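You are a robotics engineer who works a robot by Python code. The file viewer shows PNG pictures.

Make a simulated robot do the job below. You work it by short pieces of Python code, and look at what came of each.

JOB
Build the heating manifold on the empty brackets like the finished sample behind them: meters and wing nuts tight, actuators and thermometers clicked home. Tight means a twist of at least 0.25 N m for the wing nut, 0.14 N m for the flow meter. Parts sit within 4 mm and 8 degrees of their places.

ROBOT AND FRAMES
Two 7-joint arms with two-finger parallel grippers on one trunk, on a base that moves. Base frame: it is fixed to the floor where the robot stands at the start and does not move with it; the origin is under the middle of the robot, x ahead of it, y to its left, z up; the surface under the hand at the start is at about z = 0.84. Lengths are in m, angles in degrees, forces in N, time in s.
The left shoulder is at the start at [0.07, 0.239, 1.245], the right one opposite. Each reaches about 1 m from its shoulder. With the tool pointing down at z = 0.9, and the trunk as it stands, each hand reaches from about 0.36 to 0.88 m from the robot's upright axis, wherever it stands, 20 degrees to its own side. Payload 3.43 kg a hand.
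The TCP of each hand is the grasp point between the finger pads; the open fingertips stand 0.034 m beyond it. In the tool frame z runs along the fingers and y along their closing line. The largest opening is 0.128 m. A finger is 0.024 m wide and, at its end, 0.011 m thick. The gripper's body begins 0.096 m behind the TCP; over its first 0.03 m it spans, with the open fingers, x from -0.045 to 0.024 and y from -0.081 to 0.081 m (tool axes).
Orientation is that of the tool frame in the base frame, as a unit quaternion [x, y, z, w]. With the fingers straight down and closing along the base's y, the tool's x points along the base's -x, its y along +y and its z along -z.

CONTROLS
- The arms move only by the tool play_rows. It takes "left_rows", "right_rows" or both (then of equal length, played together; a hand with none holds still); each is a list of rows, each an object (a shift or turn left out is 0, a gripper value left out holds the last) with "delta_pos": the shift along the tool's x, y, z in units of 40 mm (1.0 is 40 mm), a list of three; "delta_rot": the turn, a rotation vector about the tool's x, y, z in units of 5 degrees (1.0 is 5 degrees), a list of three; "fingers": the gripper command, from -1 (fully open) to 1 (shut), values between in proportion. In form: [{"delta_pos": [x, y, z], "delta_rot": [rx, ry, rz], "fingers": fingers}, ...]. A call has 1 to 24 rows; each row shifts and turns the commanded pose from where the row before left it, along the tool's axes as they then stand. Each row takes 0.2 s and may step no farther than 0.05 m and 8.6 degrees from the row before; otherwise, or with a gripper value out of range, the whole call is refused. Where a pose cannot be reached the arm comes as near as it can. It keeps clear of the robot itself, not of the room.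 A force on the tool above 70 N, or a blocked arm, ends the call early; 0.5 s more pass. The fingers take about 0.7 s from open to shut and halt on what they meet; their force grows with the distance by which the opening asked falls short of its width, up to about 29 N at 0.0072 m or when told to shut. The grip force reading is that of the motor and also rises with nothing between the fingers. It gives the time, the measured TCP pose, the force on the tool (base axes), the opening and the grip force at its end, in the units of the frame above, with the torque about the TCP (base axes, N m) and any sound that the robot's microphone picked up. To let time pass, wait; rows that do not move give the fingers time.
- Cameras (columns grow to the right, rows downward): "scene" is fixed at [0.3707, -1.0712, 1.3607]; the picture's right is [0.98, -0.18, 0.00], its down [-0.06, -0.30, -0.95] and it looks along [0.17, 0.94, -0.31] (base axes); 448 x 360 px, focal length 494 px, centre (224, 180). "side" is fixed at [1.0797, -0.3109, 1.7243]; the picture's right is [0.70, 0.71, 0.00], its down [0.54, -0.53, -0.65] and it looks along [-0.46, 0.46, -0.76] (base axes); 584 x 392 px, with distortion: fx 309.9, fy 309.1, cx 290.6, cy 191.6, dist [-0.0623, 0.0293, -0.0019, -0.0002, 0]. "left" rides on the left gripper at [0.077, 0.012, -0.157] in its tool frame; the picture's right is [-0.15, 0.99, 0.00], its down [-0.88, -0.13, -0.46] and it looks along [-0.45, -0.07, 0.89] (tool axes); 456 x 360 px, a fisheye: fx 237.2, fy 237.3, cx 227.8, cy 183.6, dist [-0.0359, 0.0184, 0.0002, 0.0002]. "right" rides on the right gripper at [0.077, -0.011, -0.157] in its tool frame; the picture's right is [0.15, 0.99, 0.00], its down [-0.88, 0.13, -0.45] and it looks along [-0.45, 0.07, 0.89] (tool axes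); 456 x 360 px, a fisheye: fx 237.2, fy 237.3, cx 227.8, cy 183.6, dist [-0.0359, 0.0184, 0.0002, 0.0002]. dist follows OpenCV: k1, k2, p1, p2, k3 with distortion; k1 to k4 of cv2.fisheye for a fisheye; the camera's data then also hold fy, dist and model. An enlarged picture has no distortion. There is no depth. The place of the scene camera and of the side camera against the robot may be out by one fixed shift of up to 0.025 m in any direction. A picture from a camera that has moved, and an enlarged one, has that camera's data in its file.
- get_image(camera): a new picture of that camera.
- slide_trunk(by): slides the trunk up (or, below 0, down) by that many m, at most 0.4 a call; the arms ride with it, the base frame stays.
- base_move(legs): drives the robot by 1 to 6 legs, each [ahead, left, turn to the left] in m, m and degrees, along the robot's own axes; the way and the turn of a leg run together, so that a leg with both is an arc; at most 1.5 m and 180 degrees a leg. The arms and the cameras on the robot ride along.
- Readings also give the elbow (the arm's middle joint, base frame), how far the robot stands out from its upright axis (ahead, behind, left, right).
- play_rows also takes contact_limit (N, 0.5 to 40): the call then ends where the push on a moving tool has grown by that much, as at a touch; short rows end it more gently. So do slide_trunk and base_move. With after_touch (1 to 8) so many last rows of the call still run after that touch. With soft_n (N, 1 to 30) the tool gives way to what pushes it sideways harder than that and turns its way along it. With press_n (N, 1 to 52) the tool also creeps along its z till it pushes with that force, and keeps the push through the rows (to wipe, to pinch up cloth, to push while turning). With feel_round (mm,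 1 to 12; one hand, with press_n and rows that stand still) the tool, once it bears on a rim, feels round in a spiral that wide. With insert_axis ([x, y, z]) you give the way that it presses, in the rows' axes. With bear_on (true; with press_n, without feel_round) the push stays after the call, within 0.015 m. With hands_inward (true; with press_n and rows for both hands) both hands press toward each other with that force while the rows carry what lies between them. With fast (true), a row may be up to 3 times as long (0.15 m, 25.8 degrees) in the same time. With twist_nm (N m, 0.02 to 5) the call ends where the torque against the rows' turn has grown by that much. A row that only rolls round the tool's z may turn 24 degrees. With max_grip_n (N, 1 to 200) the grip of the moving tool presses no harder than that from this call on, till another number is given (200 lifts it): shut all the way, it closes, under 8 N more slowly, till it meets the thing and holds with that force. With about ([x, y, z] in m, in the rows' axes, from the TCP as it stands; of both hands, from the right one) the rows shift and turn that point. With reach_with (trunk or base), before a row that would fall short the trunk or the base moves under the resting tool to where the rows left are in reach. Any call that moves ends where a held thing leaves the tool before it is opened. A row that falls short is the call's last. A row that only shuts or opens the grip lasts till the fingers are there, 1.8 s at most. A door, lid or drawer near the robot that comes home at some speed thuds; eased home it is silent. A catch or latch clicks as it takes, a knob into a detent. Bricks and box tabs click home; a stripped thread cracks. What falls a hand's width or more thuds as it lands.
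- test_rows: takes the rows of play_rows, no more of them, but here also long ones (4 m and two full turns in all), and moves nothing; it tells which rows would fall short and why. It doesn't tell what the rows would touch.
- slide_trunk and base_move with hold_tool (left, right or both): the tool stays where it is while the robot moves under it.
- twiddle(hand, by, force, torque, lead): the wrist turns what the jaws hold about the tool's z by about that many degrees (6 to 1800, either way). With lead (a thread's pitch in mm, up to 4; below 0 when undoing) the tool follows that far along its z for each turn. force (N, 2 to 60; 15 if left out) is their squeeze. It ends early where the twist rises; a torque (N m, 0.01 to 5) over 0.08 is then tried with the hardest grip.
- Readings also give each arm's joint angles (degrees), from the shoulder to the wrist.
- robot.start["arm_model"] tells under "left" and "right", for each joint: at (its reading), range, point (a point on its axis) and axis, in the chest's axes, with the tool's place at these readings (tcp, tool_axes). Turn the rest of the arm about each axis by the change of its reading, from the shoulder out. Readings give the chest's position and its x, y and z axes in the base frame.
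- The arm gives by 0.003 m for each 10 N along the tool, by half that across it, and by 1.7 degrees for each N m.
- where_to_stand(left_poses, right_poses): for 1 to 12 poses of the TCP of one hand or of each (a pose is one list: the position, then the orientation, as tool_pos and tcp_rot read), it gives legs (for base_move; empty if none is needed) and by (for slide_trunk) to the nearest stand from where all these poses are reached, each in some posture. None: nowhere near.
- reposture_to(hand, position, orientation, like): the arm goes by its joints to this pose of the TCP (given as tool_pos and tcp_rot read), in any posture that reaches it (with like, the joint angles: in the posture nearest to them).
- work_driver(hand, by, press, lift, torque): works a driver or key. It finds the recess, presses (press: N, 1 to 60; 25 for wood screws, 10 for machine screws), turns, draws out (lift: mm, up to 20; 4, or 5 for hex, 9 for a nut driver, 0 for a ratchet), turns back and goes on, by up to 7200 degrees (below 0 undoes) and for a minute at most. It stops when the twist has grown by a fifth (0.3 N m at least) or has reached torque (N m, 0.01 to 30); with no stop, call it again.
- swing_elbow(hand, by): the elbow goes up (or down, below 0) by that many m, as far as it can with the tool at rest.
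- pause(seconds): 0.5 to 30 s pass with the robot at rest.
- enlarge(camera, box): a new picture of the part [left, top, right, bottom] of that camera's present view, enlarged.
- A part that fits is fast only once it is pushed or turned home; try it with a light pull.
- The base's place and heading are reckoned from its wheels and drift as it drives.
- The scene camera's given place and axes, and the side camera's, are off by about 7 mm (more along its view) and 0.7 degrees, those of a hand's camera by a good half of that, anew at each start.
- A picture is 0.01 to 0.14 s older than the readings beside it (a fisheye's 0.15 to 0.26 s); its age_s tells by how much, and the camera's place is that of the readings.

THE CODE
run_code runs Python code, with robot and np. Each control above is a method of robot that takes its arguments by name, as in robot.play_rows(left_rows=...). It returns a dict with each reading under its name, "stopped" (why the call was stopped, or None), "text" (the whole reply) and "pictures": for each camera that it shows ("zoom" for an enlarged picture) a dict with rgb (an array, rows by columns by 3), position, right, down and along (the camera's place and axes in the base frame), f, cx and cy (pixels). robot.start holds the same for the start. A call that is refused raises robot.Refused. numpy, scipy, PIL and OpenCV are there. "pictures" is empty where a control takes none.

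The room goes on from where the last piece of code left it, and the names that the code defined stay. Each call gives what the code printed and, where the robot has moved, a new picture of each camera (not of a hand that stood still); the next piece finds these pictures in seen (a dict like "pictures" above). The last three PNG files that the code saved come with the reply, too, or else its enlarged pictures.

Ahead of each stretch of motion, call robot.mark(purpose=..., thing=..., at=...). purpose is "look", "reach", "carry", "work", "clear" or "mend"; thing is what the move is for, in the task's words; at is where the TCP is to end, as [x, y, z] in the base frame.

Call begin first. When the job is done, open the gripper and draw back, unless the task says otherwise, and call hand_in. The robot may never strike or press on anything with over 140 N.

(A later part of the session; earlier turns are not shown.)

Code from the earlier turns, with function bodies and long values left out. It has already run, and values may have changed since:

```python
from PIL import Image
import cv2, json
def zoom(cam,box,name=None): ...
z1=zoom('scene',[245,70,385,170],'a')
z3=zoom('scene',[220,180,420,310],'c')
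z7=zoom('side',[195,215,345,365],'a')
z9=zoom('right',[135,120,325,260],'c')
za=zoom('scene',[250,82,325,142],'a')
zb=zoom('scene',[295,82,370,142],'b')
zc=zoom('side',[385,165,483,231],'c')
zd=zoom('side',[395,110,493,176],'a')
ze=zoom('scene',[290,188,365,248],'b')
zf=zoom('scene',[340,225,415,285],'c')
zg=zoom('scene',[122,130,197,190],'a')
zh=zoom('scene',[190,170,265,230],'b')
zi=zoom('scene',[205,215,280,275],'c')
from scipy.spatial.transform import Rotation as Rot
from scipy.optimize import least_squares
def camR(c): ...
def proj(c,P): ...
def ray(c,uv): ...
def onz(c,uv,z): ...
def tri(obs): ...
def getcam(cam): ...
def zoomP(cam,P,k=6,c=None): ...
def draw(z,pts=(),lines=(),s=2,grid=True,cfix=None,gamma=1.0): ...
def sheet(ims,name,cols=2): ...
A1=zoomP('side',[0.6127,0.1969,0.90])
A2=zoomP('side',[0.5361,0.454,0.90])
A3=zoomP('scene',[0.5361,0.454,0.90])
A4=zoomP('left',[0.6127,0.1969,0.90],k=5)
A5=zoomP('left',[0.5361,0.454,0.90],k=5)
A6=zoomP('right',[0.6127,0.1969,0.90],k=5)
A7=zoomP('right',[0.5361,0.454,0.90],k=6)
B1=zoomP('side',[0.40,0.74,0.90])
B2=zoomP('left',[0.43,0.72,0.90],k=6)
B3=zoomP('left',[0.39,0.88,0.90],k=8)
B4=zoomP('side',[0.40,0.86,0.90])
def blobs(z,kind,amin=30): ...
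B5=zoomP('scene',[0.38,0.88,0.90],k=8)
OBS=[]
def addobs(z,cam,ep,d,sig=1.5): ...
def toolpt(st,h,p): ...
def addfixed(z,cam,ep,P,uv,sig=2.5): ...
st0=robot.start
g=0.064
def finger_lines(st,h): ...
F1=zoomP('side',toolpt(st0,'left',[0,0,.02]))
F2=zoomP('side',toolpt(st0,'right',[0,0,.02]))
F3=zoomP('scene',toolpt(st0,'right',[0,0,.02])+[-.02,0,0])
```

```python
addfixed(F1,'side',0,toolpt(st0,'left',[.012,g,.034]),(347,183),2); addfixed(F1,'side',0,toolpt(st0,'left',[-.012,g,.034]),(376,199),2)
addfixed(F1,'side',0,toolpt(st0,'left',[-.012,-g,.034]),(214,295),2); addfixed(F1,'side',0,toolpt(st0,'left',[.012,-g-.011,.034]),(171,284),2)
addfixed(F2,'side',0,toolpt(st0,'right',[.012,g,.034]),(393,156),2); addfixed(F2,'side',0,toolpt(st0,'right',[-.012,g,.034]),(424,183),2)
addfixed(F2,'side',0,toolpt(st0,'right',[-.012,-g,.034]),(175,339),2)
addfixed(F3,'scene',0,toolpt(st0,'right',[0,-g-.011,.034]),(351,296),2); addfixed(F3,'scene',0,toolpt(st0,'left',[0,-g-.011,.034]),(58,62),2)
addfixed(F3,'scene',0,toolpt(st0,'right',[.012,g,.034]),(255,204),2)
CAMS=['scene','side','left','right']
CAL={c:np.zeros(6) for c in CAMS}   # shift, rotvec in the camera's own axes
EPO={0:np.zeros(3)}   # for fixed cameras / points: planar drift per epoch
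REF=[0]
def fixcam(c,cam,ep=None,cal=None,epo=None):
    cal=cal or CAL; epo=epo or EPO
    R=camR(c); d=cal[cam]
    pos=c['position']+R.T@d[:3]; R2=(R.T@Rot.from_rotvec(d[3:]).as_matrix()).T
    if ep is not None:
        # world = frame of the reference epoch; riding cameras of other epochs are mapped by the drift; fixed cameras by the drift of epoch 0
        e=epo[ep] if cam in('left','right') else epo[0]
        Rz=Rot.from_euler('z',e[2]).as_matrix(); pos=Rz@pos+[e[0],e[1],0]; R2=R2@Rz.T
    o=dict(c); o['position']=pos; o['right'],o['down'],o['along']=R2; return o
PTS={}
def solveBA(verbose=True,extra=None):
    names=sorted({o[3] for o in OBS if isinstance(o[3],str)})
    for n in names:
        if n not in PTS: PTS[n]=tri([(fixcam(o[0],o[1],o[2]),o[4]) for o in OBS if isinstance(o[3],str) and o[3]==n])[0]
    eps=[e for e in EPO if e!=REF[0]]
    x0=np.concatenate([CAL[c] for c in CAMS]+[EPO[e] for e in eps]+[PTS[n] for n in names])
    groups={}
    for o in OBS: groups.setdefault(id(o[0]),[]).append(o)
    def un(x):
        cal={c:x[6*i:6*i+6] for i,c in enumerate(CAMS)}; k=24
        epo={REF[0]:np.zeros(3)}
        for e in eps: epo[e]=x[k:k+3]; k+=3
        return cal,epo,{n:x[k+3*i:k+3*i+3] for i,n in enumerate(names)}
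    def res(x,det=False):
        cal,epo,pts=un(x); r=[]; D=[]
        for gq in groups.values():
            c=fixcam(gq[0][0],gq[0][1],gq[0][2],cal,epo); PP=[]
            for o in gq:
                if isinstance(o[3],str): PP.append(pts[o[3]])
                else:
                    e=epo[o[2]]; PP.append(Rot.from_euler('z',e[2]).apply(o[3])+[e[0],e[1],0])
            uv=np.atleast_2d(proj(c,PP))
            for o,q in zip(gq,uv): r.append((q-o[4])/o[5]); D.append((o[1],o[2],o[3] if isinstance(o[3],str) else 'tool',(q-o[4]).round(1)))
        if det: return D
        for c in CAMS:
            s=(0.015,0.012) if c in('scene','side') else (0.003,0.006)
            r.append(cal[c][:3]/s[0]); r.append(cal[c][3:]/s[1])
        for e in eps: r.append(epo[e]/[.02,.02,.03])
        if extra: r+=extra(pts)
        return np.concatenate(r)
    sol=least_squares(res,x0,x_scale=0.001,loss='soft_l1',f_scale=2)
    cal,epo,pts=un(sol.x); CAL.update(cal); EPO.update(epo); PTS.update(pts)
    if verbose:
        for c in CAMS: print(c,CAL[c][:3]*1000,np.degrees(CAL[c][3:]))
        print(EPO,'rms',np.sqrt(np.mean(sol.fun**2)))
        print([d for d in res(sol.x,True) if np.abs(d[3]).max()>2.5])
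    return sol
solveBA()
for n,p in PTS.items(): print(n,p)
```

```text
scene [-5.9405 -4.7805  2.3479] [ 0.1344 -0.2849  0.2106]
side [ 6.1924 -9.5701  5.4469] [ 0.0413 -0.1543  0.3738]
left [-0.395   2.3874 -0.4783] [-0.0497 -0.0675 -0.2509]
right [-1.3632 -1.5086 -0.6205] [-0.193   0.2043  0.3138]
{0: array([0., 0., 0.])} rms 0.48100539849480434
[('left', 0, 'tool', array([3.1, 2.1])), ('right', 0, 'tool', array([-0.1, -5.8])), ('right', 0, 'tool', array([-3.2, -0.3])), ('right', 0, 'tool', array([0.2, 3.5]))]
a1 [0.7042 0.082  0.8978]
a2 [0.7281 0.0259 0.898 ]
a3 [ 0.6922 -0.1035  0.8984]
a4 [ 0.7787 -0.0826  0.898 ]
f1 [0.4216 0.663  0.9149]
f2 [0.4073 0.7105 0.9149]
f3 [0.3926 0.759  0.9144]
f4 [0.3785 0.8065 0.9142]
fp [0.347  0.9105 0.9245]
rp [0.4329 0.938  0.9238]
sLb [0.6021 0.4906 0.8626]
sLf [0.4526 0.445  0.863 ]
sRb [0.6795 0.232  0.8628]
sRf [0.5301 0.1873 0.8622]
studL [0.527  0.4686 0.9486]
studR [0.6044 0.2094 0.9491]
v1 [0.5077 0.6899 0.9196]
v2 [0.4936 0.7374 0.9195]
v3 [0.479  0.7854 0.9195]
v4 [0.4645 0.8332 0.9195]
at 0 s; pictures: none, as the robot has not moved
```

```python
def fx(z,cam,ep=0): return fixcam(z,cam,ep)
SS={}
def t2(n,*o):
    P,e=tri([(fx(z,c),uv) for z,c,uv in o]); SS[n]=P; return P,e
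print(blobs(za,'blue'));print(blobs(zd,'blue'))
print(t2('stR',(zb,'scene',(258,168)),(zc,'side',(238,173))))
print(t2('sRb',(zb,'scene',(368,323)),(zc,'side',(348,348))))
print(t2('sRf',(z1,'scene',(222,248)),(zc,'side',(26,227))))
print(t2('sLf',(za,'scene',(103,261)),(zd,'side',(101,233))))
for n,a,b in [('a4',(218,50),(207,141)),('a3',(270,61),(186,197)),('a2',(326,73),(162,257)),('a1',(384,85),(137,322))]:
    print(n,t2(n,(za,'scene',a),(zd,'side',b)))
for n,a,b in [('m4',(83,25),(397,185)),('m3',(139,34),(380,245)),('m2',(196,45),(364,309)),('m1',(256,55),(345,376))]:
    print(n,t2(n,(zb,'scene',a),(zd,'side',b)))
print(t2('tb',(za,'scene',(112,66)),(zd,'side',(238,63))))
def frame(o,vdir):
    v=np.array([vdir[0],vdir[1],0.]); v/=np.linalg.norm(v); u=np.array([v[1],-v[0],0]); return np.array(o),np.array([u,v,[0,0,1]])
oS,RS=frame(SS['stR'],SS['sLf']-SS['sRf'])
print('sample angle',np.degrees(np.arctan2(RS[0,1],RS[0,0])))
for n in SS: print(n,(RS@(SS[n]-oS))*1000)
oT,RT=frame(PTS['studR'],PTS['studL']-PTS['studR'])
print('bracket angle',np.degrees(np.arctan2(RT[0,1],RT[0,0])))
for n in PTS: print(n,(RT@(PTS[n]-oT))*1000)
```

```text
[([216.3, 53.2], 235, [201, 49, 33, 9]), ([268.7, 64.5], 234, [253, 60, 33, 9]), ([109.0, 80.1], 1449, [78, 67, 64, 26]), ([324.2, 76.1], 270, [308, 71, 34, 10]), ([382.6, 88.7], 285, [365, 84, 36, 10]), ([67.0, 129.6], 161, [58, 123, 19, 14]), ([62.7, 149.1], 375, [54, 137, 18, 25]), ([277.8, 211.2], 6072, [147, 162, 256, 98])]
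[([226.0, 83.0], 1704, [193, 46, 79, 57]), ([206.4, 142.9], 811, [187, 130, 40, 27]), ([184.6, 199.3], 878, [165, 185, 40, 29]), ([161.6, 259.4], 964, [141, 245, 42, 30]), ([136.8, 323.6], 1059, [116, 308, 43, 32])]
(array([0.9575, 0.3137, 1.1087]), [0.4, 0.4])
(array([1.0333, 0.3377, 1.0215]), [1.1, 1.1])
(array([0.882 , 0.2947, 1.0208]), [0.7, 0.7])
(array([0.8054, 0.5531, 1.0202]), [1.0, 1.0])
a4 (array([0.8546, 0.5031, 1.1453]), [0.6, 0.6])
a3 (array([0.869 , 0.4559, 1.1452]), [0.5, 0.5])
a2 (array([0.8833, 0.4074, 1.1453]), [0.8, 0.8])
a1 (array([0.8976, 0.3593, 1.1453]), [0.5, 0.5])
m4 (array([0.9404, 0.528 , 1.153 ]), [0.2, 0.2])
m3 (array([0.9547, 0.4785, 1.1539]), [0.1, 0.1])
m2 (array([0.9692, 0.432 , 1.1535]), [0.2, 0.2])
m1 (array([0.983 , 0.3842, 1.1542]), [0.1, 0.1])
(array([0.824, 0.609, 1.123]), [0.4, 0.4])
sample angle 16.496062378999166
stR [0. 0. 0.]
sRb [ 79.4797   1.5313 -87.2506]
sRf [-77.8064   3.2205 -87.9279]
sLf [-77.8064 272.7142 -88.5053]
a4 [-44.8114 210.862   36.6232]
a3 [-44.4296 161.5309  36.5252]
a2 [-44.5099 110.935   36.6226]
a1 [-44.4945  60.795   36.6216]
m4 [ 44.4554 210.3024  44.2786]
m3 [ 44.1475 158.8362  45.1865]
m2 [ 44.8418 110.089   44.7869]
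m1 [44.5106 60.4137 45.4762]
tb [-44.1195 321.1093  14.2418]
bracket angle 16.627374744899598
a1 [  59.1939 -150.6458  -51.2656]
a2 [  66.0299 -211.2228  -51.0295]
a3 [  -5.4123 -324.9728  -50.6821]
a4 [  83.4731 -329.7154  -51.0862]
f1 [-45.2694 486.9383 -34.1787]
f2 [-45.4528 536.4958 -34.1888]
f3 [-45.6024 587.2152 -34.6587]
f4 [-45.5972 636.7726 -34.9136]
fp [-46.0148 745.4674 -24.543 ]
rp [ 44.2134 747.2168 -25.2695]
sLb [ 78.3228 270.0778 -86.4187]
sLf [-77.9637 269.1153 -86.0704]
sRb [ 78.4873   0.19   -86.2651]
sRf [-77.5316   0.0421 -86.8214]
studL [  0.     270.4635  -0.4163]
studR [0. 0. 0.]
v1 [ 44.8418 488.0727 -29.4315]
v2 [ 44.9776 537.5888 -29.6073]
v3 [ 44.6601 587.818  -29.5754]
v4 [ 44.4709 637.7201 -29.5805]
at 0 s; pictures: none, as the robot has not moved
```

```python
def onpl(c,uv,ax,val,o=None,R=None):
    o=oT if o is None else o; R=RT if R is None else R
    p=R@(c['position']-o); d=R@ray(c,uv); return (p+d*(val/1000-p[ax])/d[ax])*1000
def TT(*o,oo=None,R=None):
    P,e=tri([(fx(z,c),uv) for z,c,uv in o]); return ((RT if R is None else R)@(P-(oT if oo is None else oo))*1000).round(1),e
print('plate corner',TT((zh,'scene',(70,272)),(A1,'side',(159,200))))
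print('plate corner b',TT((zh,'scene',(400,209)),(A1,'side',(420,306))))
print('board corner',TT((zh,'scene',(84,318)),(A1,'side',(106,247)),(A6,'right',(99,37))))
print('board corner low',TT((zh,'scene',(85,348)),(A1,'side',(107,263))))
print('body top corner f',TT((zh,'scene',(109,190)),(A1,'side',(186,175))))
print('body top corner b',TT((zh,'scene',(363,145)),(A1,'side',(390,257))))
print('cheek top f',TT((zh,'scene',(218,101)),(A1,'side',(264,173))))
print('cheek top b',TT((zh,'scene',(264,95)),(A1,'side',(302,187))))
c=fx(zh,'scene')
for n,uv in dict(g1top=(104,142),g1in=(118,189),g2out=(185,176),g2r=(194,174),g2top=(192,125),g3r=(291,157),g4l=(353,147),g4top=(361,97),post=(217,114),stl=(220,80),str_=(236,80)).items(): print(n,onpl(c,uv,1,-10 if n[0]=='g' or n=='post' else 0).round(1))
C1=zoomP('side',[0.76,-0.2,0.86]);C2=zoomP('scene',[0.76,-0.2,0.86]);C3=zoomP('right',[0.74,-0.2,0.86],k=6)
draw(C1).save('a.png');draw(C2).save('b.png');draw(C3).save('c.png')
```

```text
plate corner (array([-86. , -10.5, -89.6]), [0.0, 0.0])
plate corner b (array([ 88.2,  -9. , -89.7]), [0.6, 0.6])
board corner (array([-99.2, -54.2, -94.6]), [1.2, 1.4, 2.0])
board corner low (array([ -98.1,  -54.2, -108.5]), [0.9, 0.9])
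body top corner f (array([-65.7, -11.2, -53.5]), [0.6, 0.6])
body top corner b (array([ 67.2, -10.3, -53.6]), [0.1, 0.1])
cheek top f (array([-11.7, -14.9, -18.2]), [0.7, 0.7])
cheek top b (array([ 12.1, -14. , -18.9]), [0.1, 0.1])
g1top [-67.7 -10.  -29.9]
g1in [-61.1 -10.  -53.7]
g2out [-27.  -10.  -53.2]
g2r [-22.4 -10.  -53. ]
g2top [-23.2 -10.  -29. ]
g3r [ 28.5 -10.  -53.2]
g4l [ 61.8 -10.  -53.7]
g4top [ 65.8 -10.  -29.4]
post [-10.3 -10.  -25.7]
stl [ -3.6   0.  -13.2]
str_ [  4.7   0.  -14.5]
at 0 s; pictures: a.png, b.png, c.png
```

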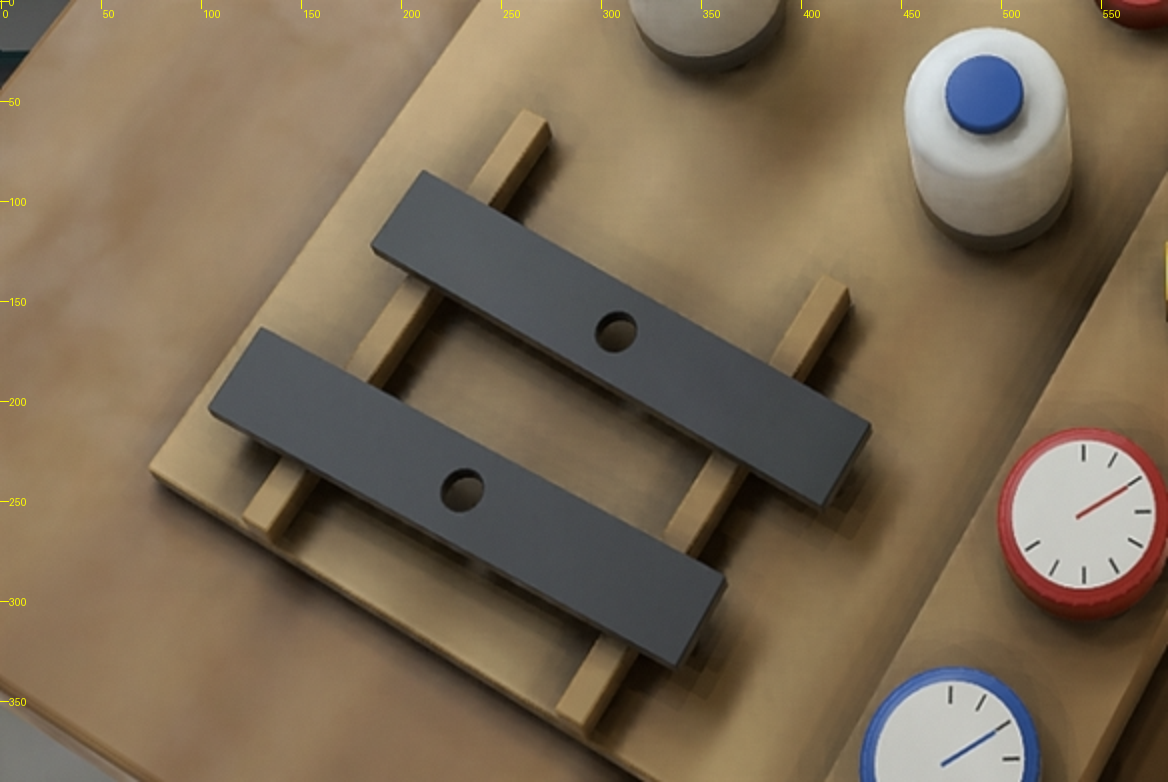

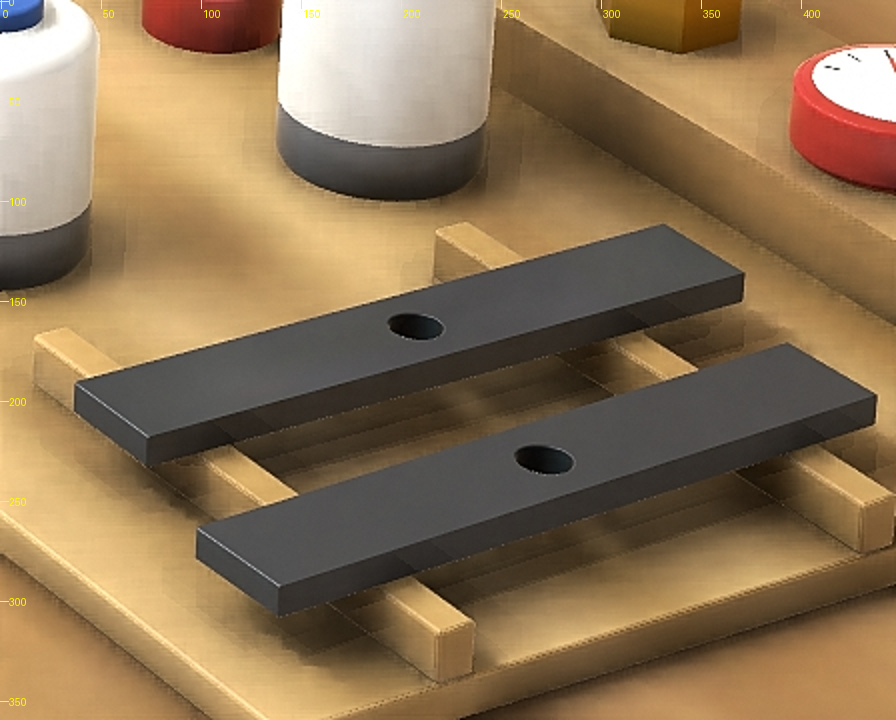

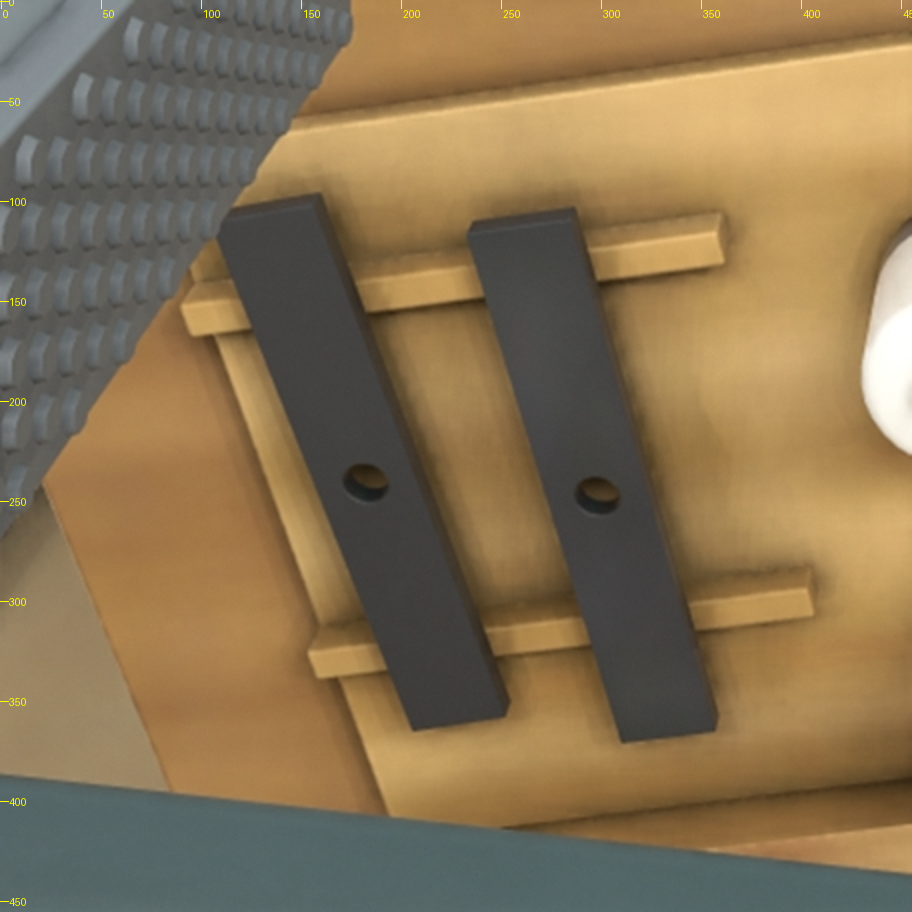

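```python
def h2(d): return {k:(v[0]/2-.5,v[1]/2-.5) for k,v in d.items()}
addobs(C1,'side',0,h2(dict(c1=(616,331),c1fl=(423,170),c1fr=(371,244),c1br=(824,506),c1bl=(872,426),c2=(462,490),c2fl=(261,327),c2fr=(208,407),c2br=(677,666),c2bl=(727,580))),1)
addobs(C2,'scene',0,h2(dict(c1=(416,326),c1fl=(75,382),c1fr=(148,435),c1br=(744,273),c1bl=(663,224),c2=(544,460),c2fl=(196,528),c2fr=(279,585),c2br=(876,394),c2bl=(788,343))),1)
addobs(C3,'right',0,h2(dict(c1=(598,496),c1fr=(469,232),c1fl=(576,220),c1br=(620,743),c1bl=(716,731),c2=(366,483),c2br=(412,730),c2bl=(507,717))),1.2)
solveBA()
oT,RT=frame(PTS['studR'],PTS['studL']-PTS['studR'])
def T(P): return (RT@(np.array(P)-oT)*1000)
def W(u,v,z): return oT+RT.T@np.array([u,v,z])/1000
for n in PTS:
    if n[0]=='c': print(n,T(PTS[n]).round(1),PTS[n])
print('clamp bottom',onpl(fx(C2,'scene'),(279/2,616/2),0,T(PTS['c2fr'])[0]), 'tray',onpl(fx(C2,'scene'),(440/2,683/2),1,T(PTS['c2fr'])[1]-14))
D1=zoomP('side',[0.62,-0.03,0.85]);D2=zoomP('right',[0.585,-0.03,0.85],k=6);D3=zoomP('right',[0.66,-0.0,0.85],k=5)
draw(D1).save('a.png');draw(D2).save('b.png');draw(D3).save('c.png')
```

```text
scene [-6.306  -4.5921  2.1761] [ 0.1481 -0.2721  0.23  ]
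side [ 4.4442 -9.2827  6.5905] [ 0.0651 -0.0507  0.3324]
left [-0.536   2.3928 -0.6031] [-0.0519 -0.0278 -0.2193]
right [-1.2617 -1.3348 -1.1868] [-0.1669  0.1832  0.3119]
{0: array([0., 0., 0.])} rms 0.4730332755950568
[('left', 0, 'tool', array([3.2, 2.2])), ('right', 0, 'tool', array([ 0.3, -5.9])), ('right', 0, 'tool', array([-3.7, -0.3])), ('right', 0, 'tool', array([-0.3,  3.3]))]
c1 [  27.1 -411.5  -85.1] [ 0.748 -0.177  0.864]
c1bl [  92.7 -400.7  -85.6] [ 0.8077 -0.1479  0.8636]
c1br [  92.7 -422.3  -85.4] [ 0.8139 -0.1686  0.8637]
c1fl [ -38.  -400.4  -85.5] [ 0.6824 -0.185   0.8637]
c1fr [ -38.2 -422.1  -85.2] [ 0.6884 -0.2058  0.8639]
c2 [  16.5 -459.5  -85.3] [ 0.7516 -0.226   0.8638]
c2bl [  81.9 -446.3  -85.7] [ 0.8104 -0.1947  0.8634]
c2br [  82.3 -467.9  -85.4] [ 0.817  -0.2152  0.8638]
c2fl [ -49.4 -451.2  -85.3] [ 0.686  -0.2369  0.8638]
c2fr [ -48.5 -472.5  -85.2] [ 0.693  -0.257   0.8639]
clamp bottom [ -48.4514 -473.2241  -90.7445] tray [ -25.2251 -486.4641 -102.5198]
at 0 s; pictures: a.png, b.png, c.png
```

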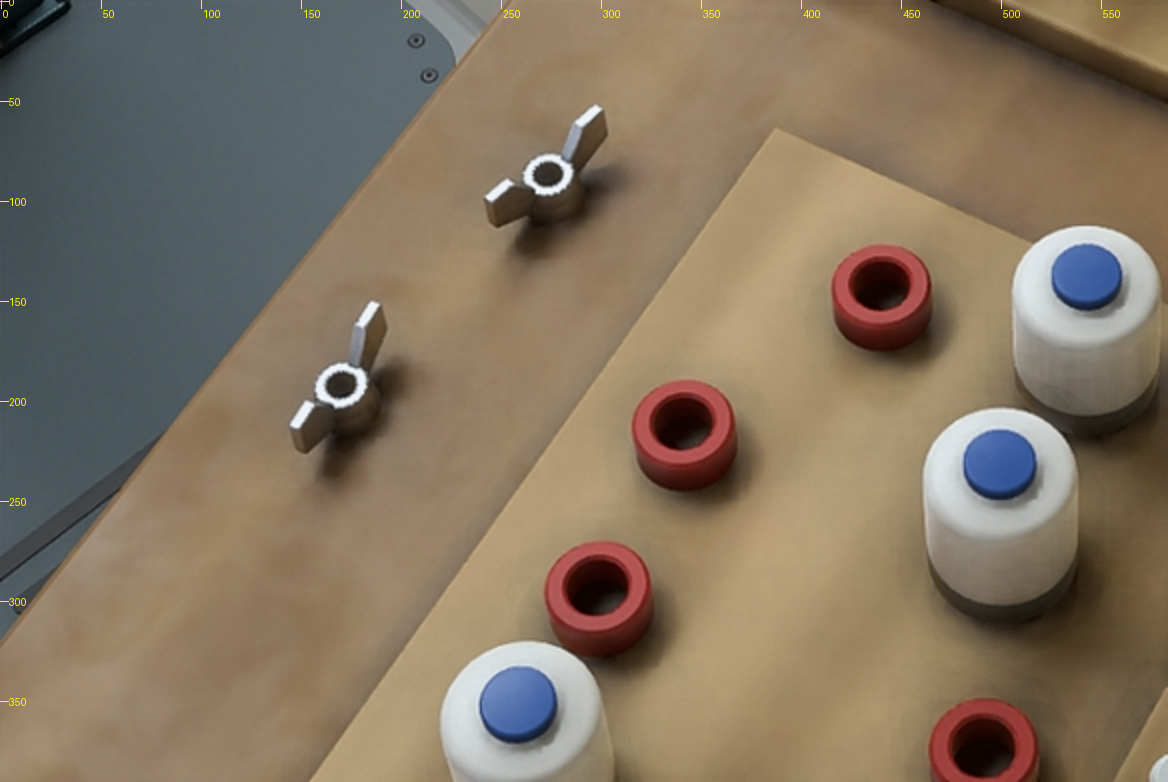

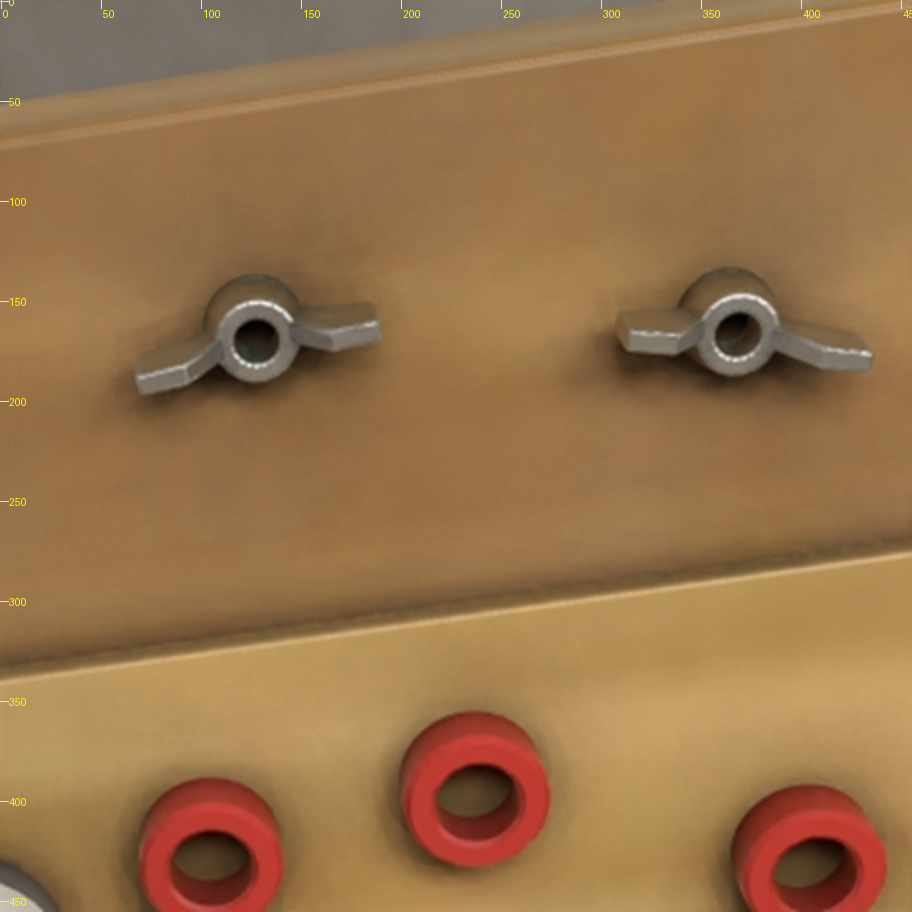

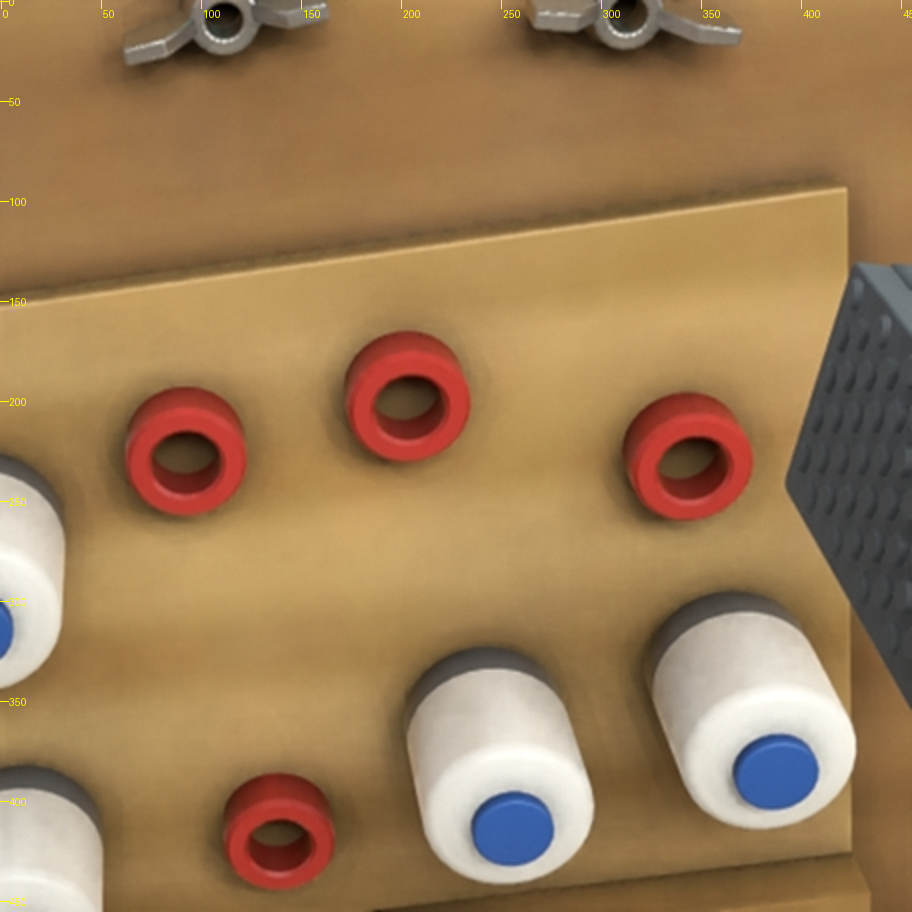

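```python
addobs(D1,'side',0,h2(dict(n1=(548,174),n2=(341,384),n1l=(600,107),n1r=(487,200),n2l=(375,303),n2r=(296,428),r1=(881,283),r2=(683,420),r3=(597,583),r4=(984,742))),1)
addobs(D2,'right',0,h2(dict(n2=(258,341),n1=(739,334),n2r=(140,386),n2l=(380,330),n1r=(629,339),n1l=(872,362),r2=(477,803),r3=(210,869))),1)
addobs(D3,'right',0,h2(dict(r1=(693,468),r2=(408,408),r3=(185,462),r4=(280,845))),1)
addobs(zi,'scene',0,dict(n1=(90,157),n2=(163,248),r1=(308,81),r2=(334,148),r3=(415,195),n2l=(134,203),n2r=(197,245)),1.5)
addobs(ze,'scene',0,dict(r4=(128,295),m1=(91,55),m2=(174,98),m3=(264,144),m4=(361,195)),1.5)
E1=zoomP('side',[0.80,0.03,0.88]);E2=zoomP('side',[0.86,-0.14,0.87]);E3=zoomP('scene',[0.72,0.03,0.87])
draw(E1).save('a.png');draw(E2).save('b.png');draw(zf).save('c.png')
```

```text
at 0 s; pictures: a.png, b.png, c.png
```

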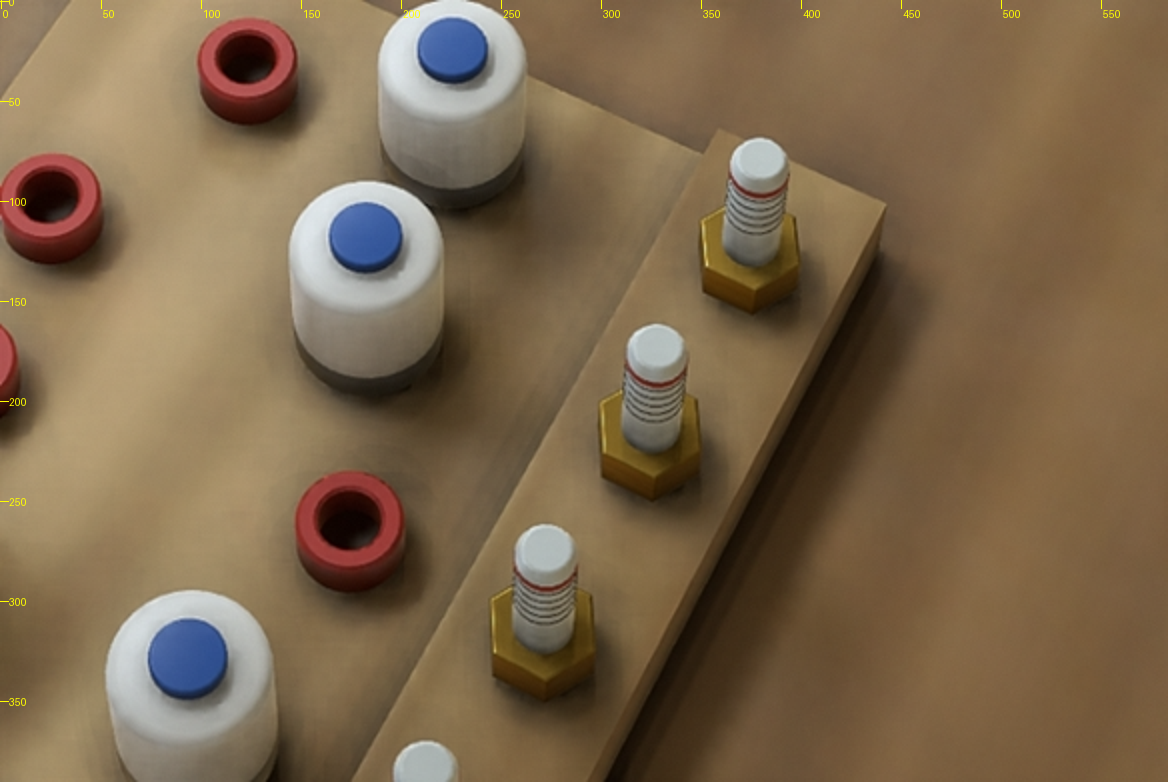

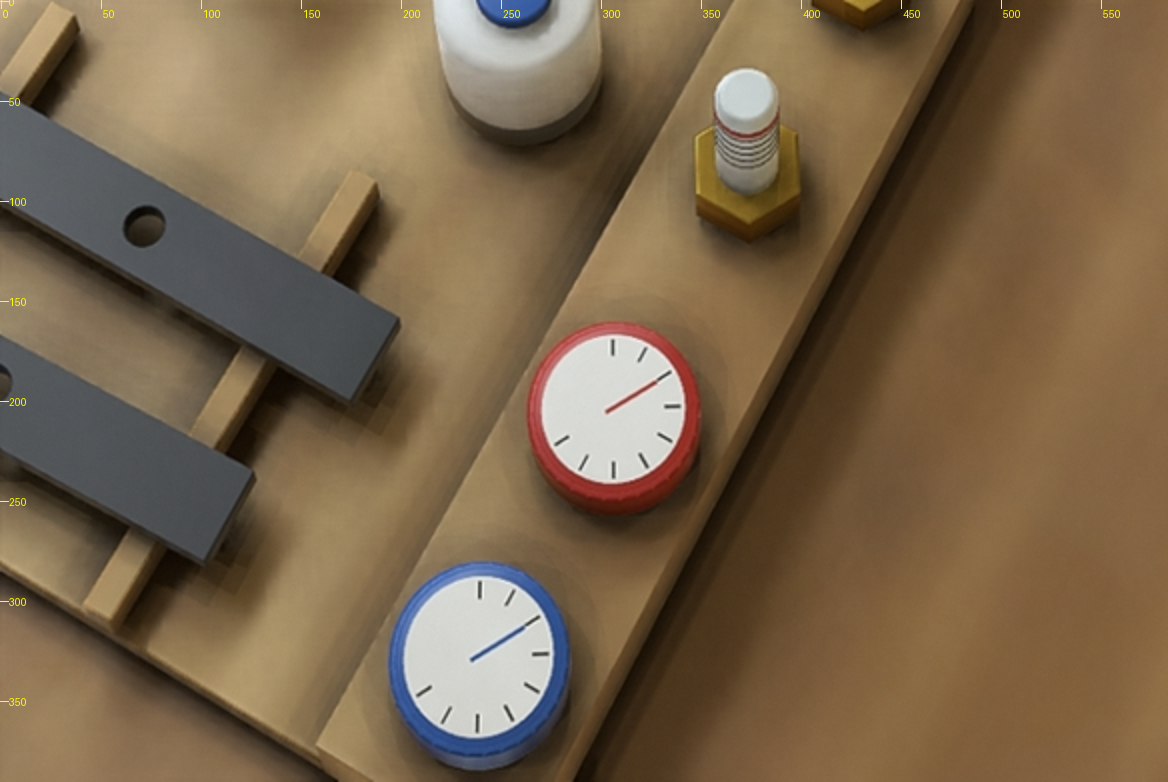

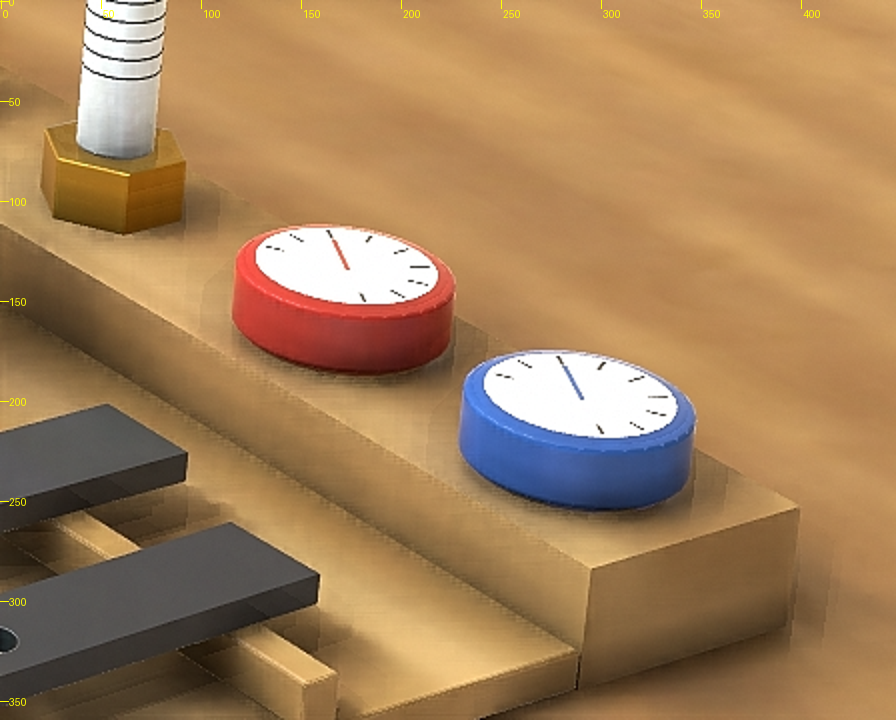

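```python
addobs(E1,'side',0,h2(dict(m1=(760,158),m2=(658,345),m3=(546,546))),1)
addobs(E2,'side',0,h2(dict(m4=(747,93),tr=(613,408),tb=(478,656))),1)
addobs(zf,'scene',0,h2(dict(tr=(346,265),tb=(581,394))),1)
solveBA()
oT,RT=frame(PTS['studR'],PTS['studL']-PTS['studR'])
for n in PTS:
    if n[0] in 'nrmta': print(n,T(PTS[n]).round(1),PTS[n])
def circ(P,r,dz=0,n=48,a0=0):
    a=np.linspace(0,2*np.pi,n+1)+np.radians(a0)
    return np.array(P)+np.stack([r*np.cos(a)/1000,r*np.sin(a)/1000,np.full(n+1,dz/1000)],1)
def vsize(z,cam,P,uvs,ep=0):
    # where pixels fall on the upright plane through P that faces the camera: (sideways, height) mm
    c=fx(z,cam,ep); nrm=np.array(P)-c['position']; nrm[2]=0; nrm/=np.linalg.norm(nrm); sd=np.array([nrm[1],-nrm[0],0]); out=[]
    for uv in uvs:
        d=ray(c,uv); X=c['position']+d*((P-c['position'])@nrm)/(d@nrm); out.append((round((X-P)@sd*1000,1),round((X[2]-P[2])*1000,1)))
    return out
ang=np.degrees(np.arctan2(RT[0,1],RT[0,0]))
L=[]
for n in['m1','m2','m3','m4']: L+=[circ(PTS[n],6.5,-3),circ(PTS[n],12.7,-40,6,ang),circ(PTS[n],12.7,-51,6,ang)]
for n in['a1','a2','a3','a4']: L+=[circ(PTS[n],18,-7),circ(PTS[n],18,-52)]
for n in['r1','r2','r3','r4']: L+=[circ(PTS[n],12.5,0),circ(PTS[n],7.5,0),circ(PTS[n],12.5,-12)]
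for n in['tr','tb']: L+=[circ(PTS[n],18,-1),circ(PTS[n],18,-12)]
for n in['n1','n2']: L+=[circ(PTS[n],6.5,0),circ(PTS[n],8,-11)]
draw(ze,lines=L,cfix=lambda z:fx(z,'scene')).save('a.png');draw(zi,lines=L,cfix=lambda z:fx(z,'scene')).save('b.png');draw(E3,lines=L,cfix=lambda z:fx(z,'scene')).save('c.png')
```

```text
scene [-5.933  -4.1888  2.5642] [ 0.1712 -0.2843  0.1844]
side [ 5.9388 -7.9637  6.2613] [ 0.1295 -0.1514  0.3983]
left [-0.4578  2.3649 -0.7237] [-0.0672 -0.059  -0.241 ]
right [-0.7185 -1.3522 -2.0527] [-0.1863  0.1087  0.3228]
{0: array([0., 0., 0.])} rms 0.47498739044083155
[('left', 0, 'tool', array([3.6, 1.9])), ('right', 0, 'tool', array([ 0.3, -5.9])), ('right', 0, 'tool', array([-5. , -0.3])), ('right', 0, 'tool', array([-1.5,  3.2]))]
a1 [  59.2 -150.7  -51.3] [0.7042 0.0819 0.8981]
a2 [  65.9 -211.4  -50.9] [0.7281 0.0257 0.8985]
a3 [  -5.5 -325.2  -50.6] [ 0.6922 -0.1037  0.8988]
a4 [  83.3 -330.   -50.9] [ 0.7786 -0.0829  0.8985]
rp [ 44.4 746.9 -25. ] [0.4329 0.9377 0.9244]
m1 [ 149.3 -155.   -29.8] [0.7918 0.1037 0.9196]
m2 [ 149.5 -214.3  -30.1] [0.8089 0.0469 0.9192]
m3 [ 149.3 -274.   -30. ] [ 0.8258 -0.0104  0.9193]
m4 [ 149.2 -333.6  -30.6] [ 0.8428 -0.0675  0.9188]
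n1 [-107.3 -167.2  -97.1] [0.5494 0.0186 0.8523]
n1l [-101.8 -146.3  -86.9] [0.5486 0.0401 0.8625]
n1r [-112.4 -188.2  -86.8] [ 0.5506 -0.0031  0.8626]
n2 [-118.8 -252.1  -97.3] [ 0.5627 -0.0662  0.8521]
n2l [-120.5 -231.   -87.1] [ 0.555  -0.0464  0.8623]
n2r [-116.5 -273.7  -87.1] [ 0.5711 -0.0862  0.8623]
r1 [  -1.2 -159.4  -87.7] [0.6489 0.0563 0.8617]
r2 [ -26.3 -222.6  -87.5] [ 0.6429 -0.0113  0.8619]
r3 [ -20.3 -274.4  -87.3] [ 0.6635 -0.0593  0.862 ]
r4 [  90.4 -265.6  -87.9] [ 0.767  -0.0191  0.8615]
tb [ 149.6 -458.9  -70.3] [ 0.8791 -0.1875  0.8791]
tr [ 149.5 -399.1  -70.4] [ 0.8618 -0.1301  0.879 ]
at 0 s; pictures: a.png, b.png, c.png
```

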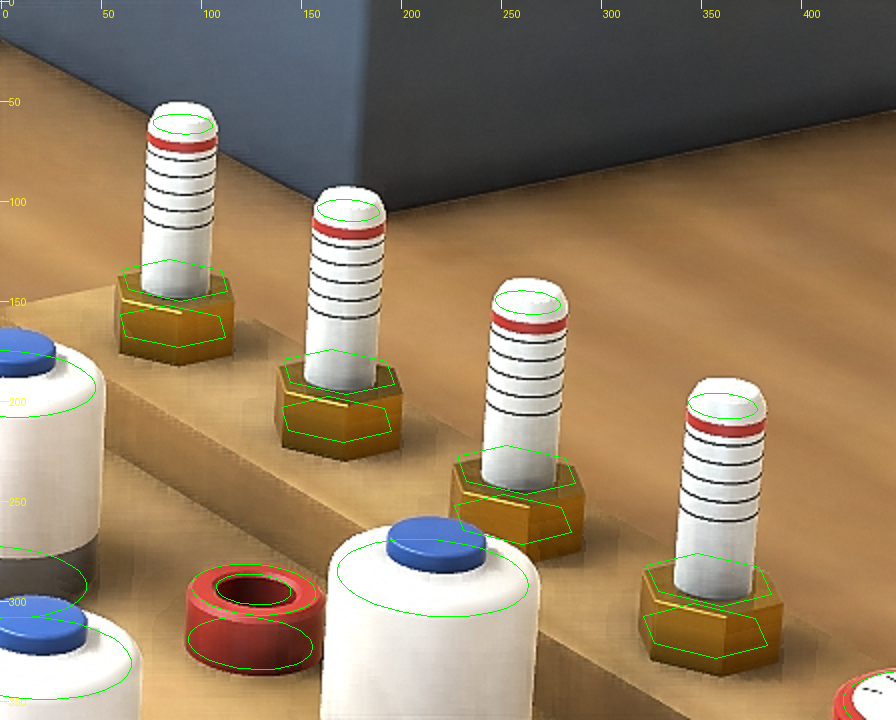

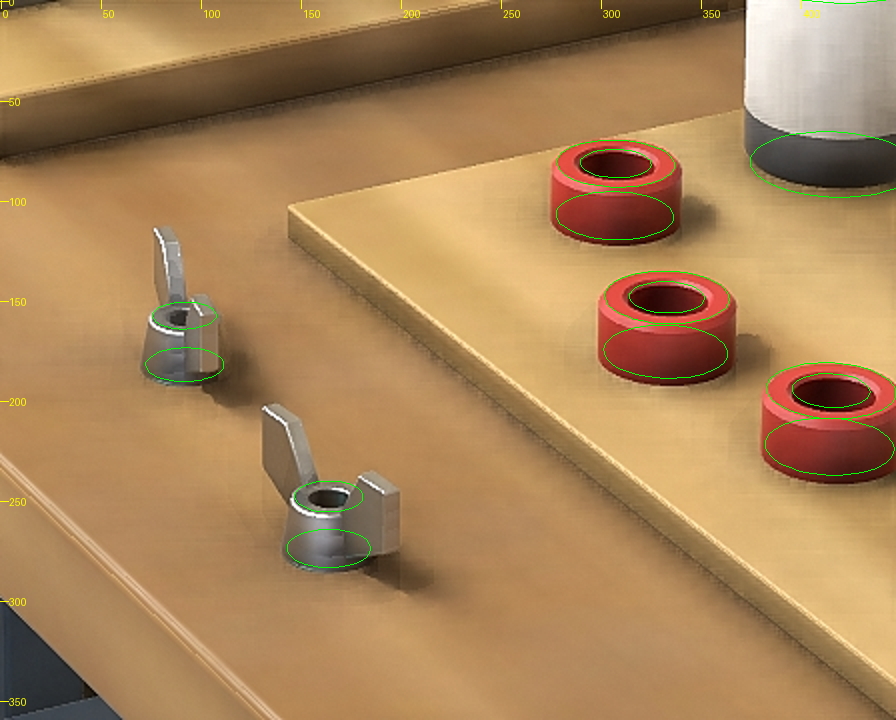

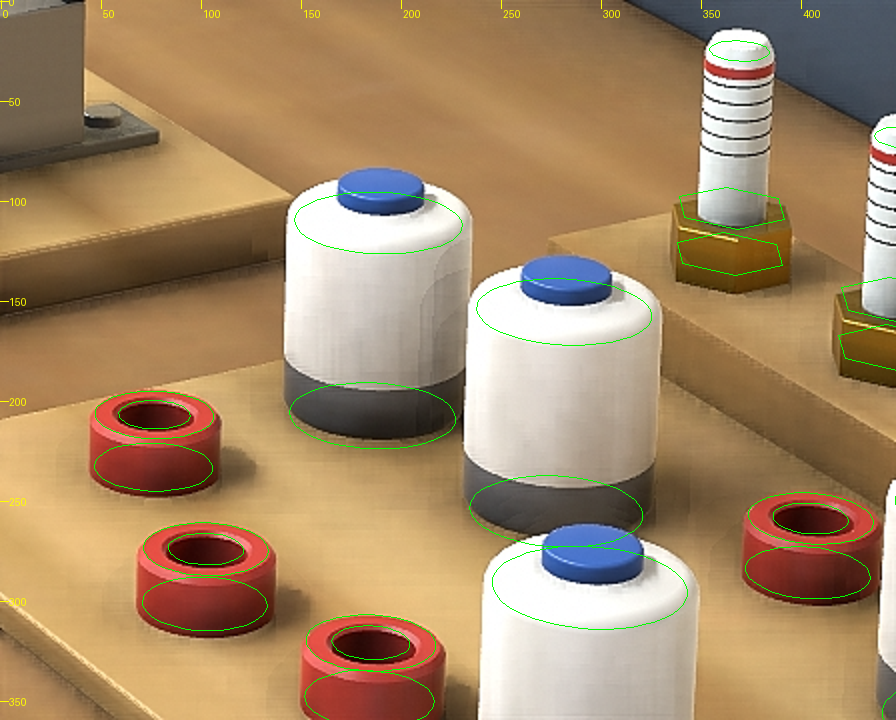

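```python
for n in ['f1','f2','f3','f4','fp','v1','v2','v3','v4','rp','studL','sLf','sLb','sRf','sRb']: print(n,T(PTS[n]).round(1),PTS[n])
def rect_v(Wf,u0,u1,v,z0,z1): return [Wf(u0,v,z0),Wf(u1,v,z0),Wf(u1,v,z1),Wf(u0,v,z1),Wf(u0,v,z0)]
print('flow plug',TT((B1,'side',(198,342)),(zg,'scene',(247,219))))
print('ret plug',TT((B1,'side',(315,377)),(A3,'scene',(205,135))))
print('label flow corners', onpl(fx(zg,'scene'),(193,196),0,-45-16),onpl(fx(zg,'scene'),(193,221),0,-45-16),onpl(fx(zg,'scene'),(72,106),0,-45-16))
L=[]
for u in(-45.5,44.7):
    for v in (425,450,700): L.append(rect_v(W,u-15,u+15,v,-75,-45))
    for a,b in[(-15,-45),(15,-45),(-15,-75)]: L.append([W(u+a,425,b),W(u+a,700,b)])
G1=zoomP('scene',W(0,470,-60),k=8); G2=zoomP('side',W(0,470,-60),k=8)
draw(G1,lines=L,cfix=lambda z:fx(z,'scene'),gamma=.8).save('a.png');draw(G2,lines=L,cfix=lambda z:fx(z,'side'),gamma=.7).save('b.png');draw(B2,lines=L,cfix=lambda z:fx(z,'left'),gamma=.8).save('c.png')
```

```text
f1 [-45.2 486.8 -34. ] [0.4216 0.6629 0.9154]
f2 [-45.3 536.3 -34. ] [0.4073 0.7103 0.9154]
f3 [-45.5 587.  -34.4] [0.3927 0.7588 0.9149]
f4 [-45.5 636.5 -34.7] [0.3785 0.8063 0.9147]
fp [-45.8 745.2 -24.3] [0.347  0.9103 0.9251]
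v1 [ 44.9 487.8 -29.2] [0.5076 0.6897 0.9201]
v2 [ 45.  537.3 -29.4] [0.4936 0.7371 0.92  ]
v3 [ 44.7 587.5 -29.3] [0.4789 0.7852 0.92  ]
v4 [ 44.6 637.4 -29.3] [0.4645 0.8329 0.9201]
rp [ 44.4 746.9 -25. ] [0.4329 0.9377 0.9244]
studL [ -0.  270.3  -0.3] [0.5269 0.4684 0.9491]
sLf [-77.9 269.1 -86. ] [0.4526 0.4449 0.8634]
sLb [ 78.3 269.6 -86.1] [0.6021 0.4901 0.8632]
sRf [-77.5   0.1 -86.8] [0.53   0.1873 0.8626]
sRb [ 78.3  -0.3 -86. ] [0.6795 0.2316 0.8633]
flow plug (array([-44.6, 398.5, -63. ]), [0.2, 0.2])
ret plug (array([ 43.2, 402. , -60. ]), [3.7, 3.7])
label flow corners [-61.     444.8873 -58.544 ] [-61.     447.1757 -74.4134] [-61.     683.5745 -57.3648]
at 0 s; pictures: a.png, b.png, c.png
```

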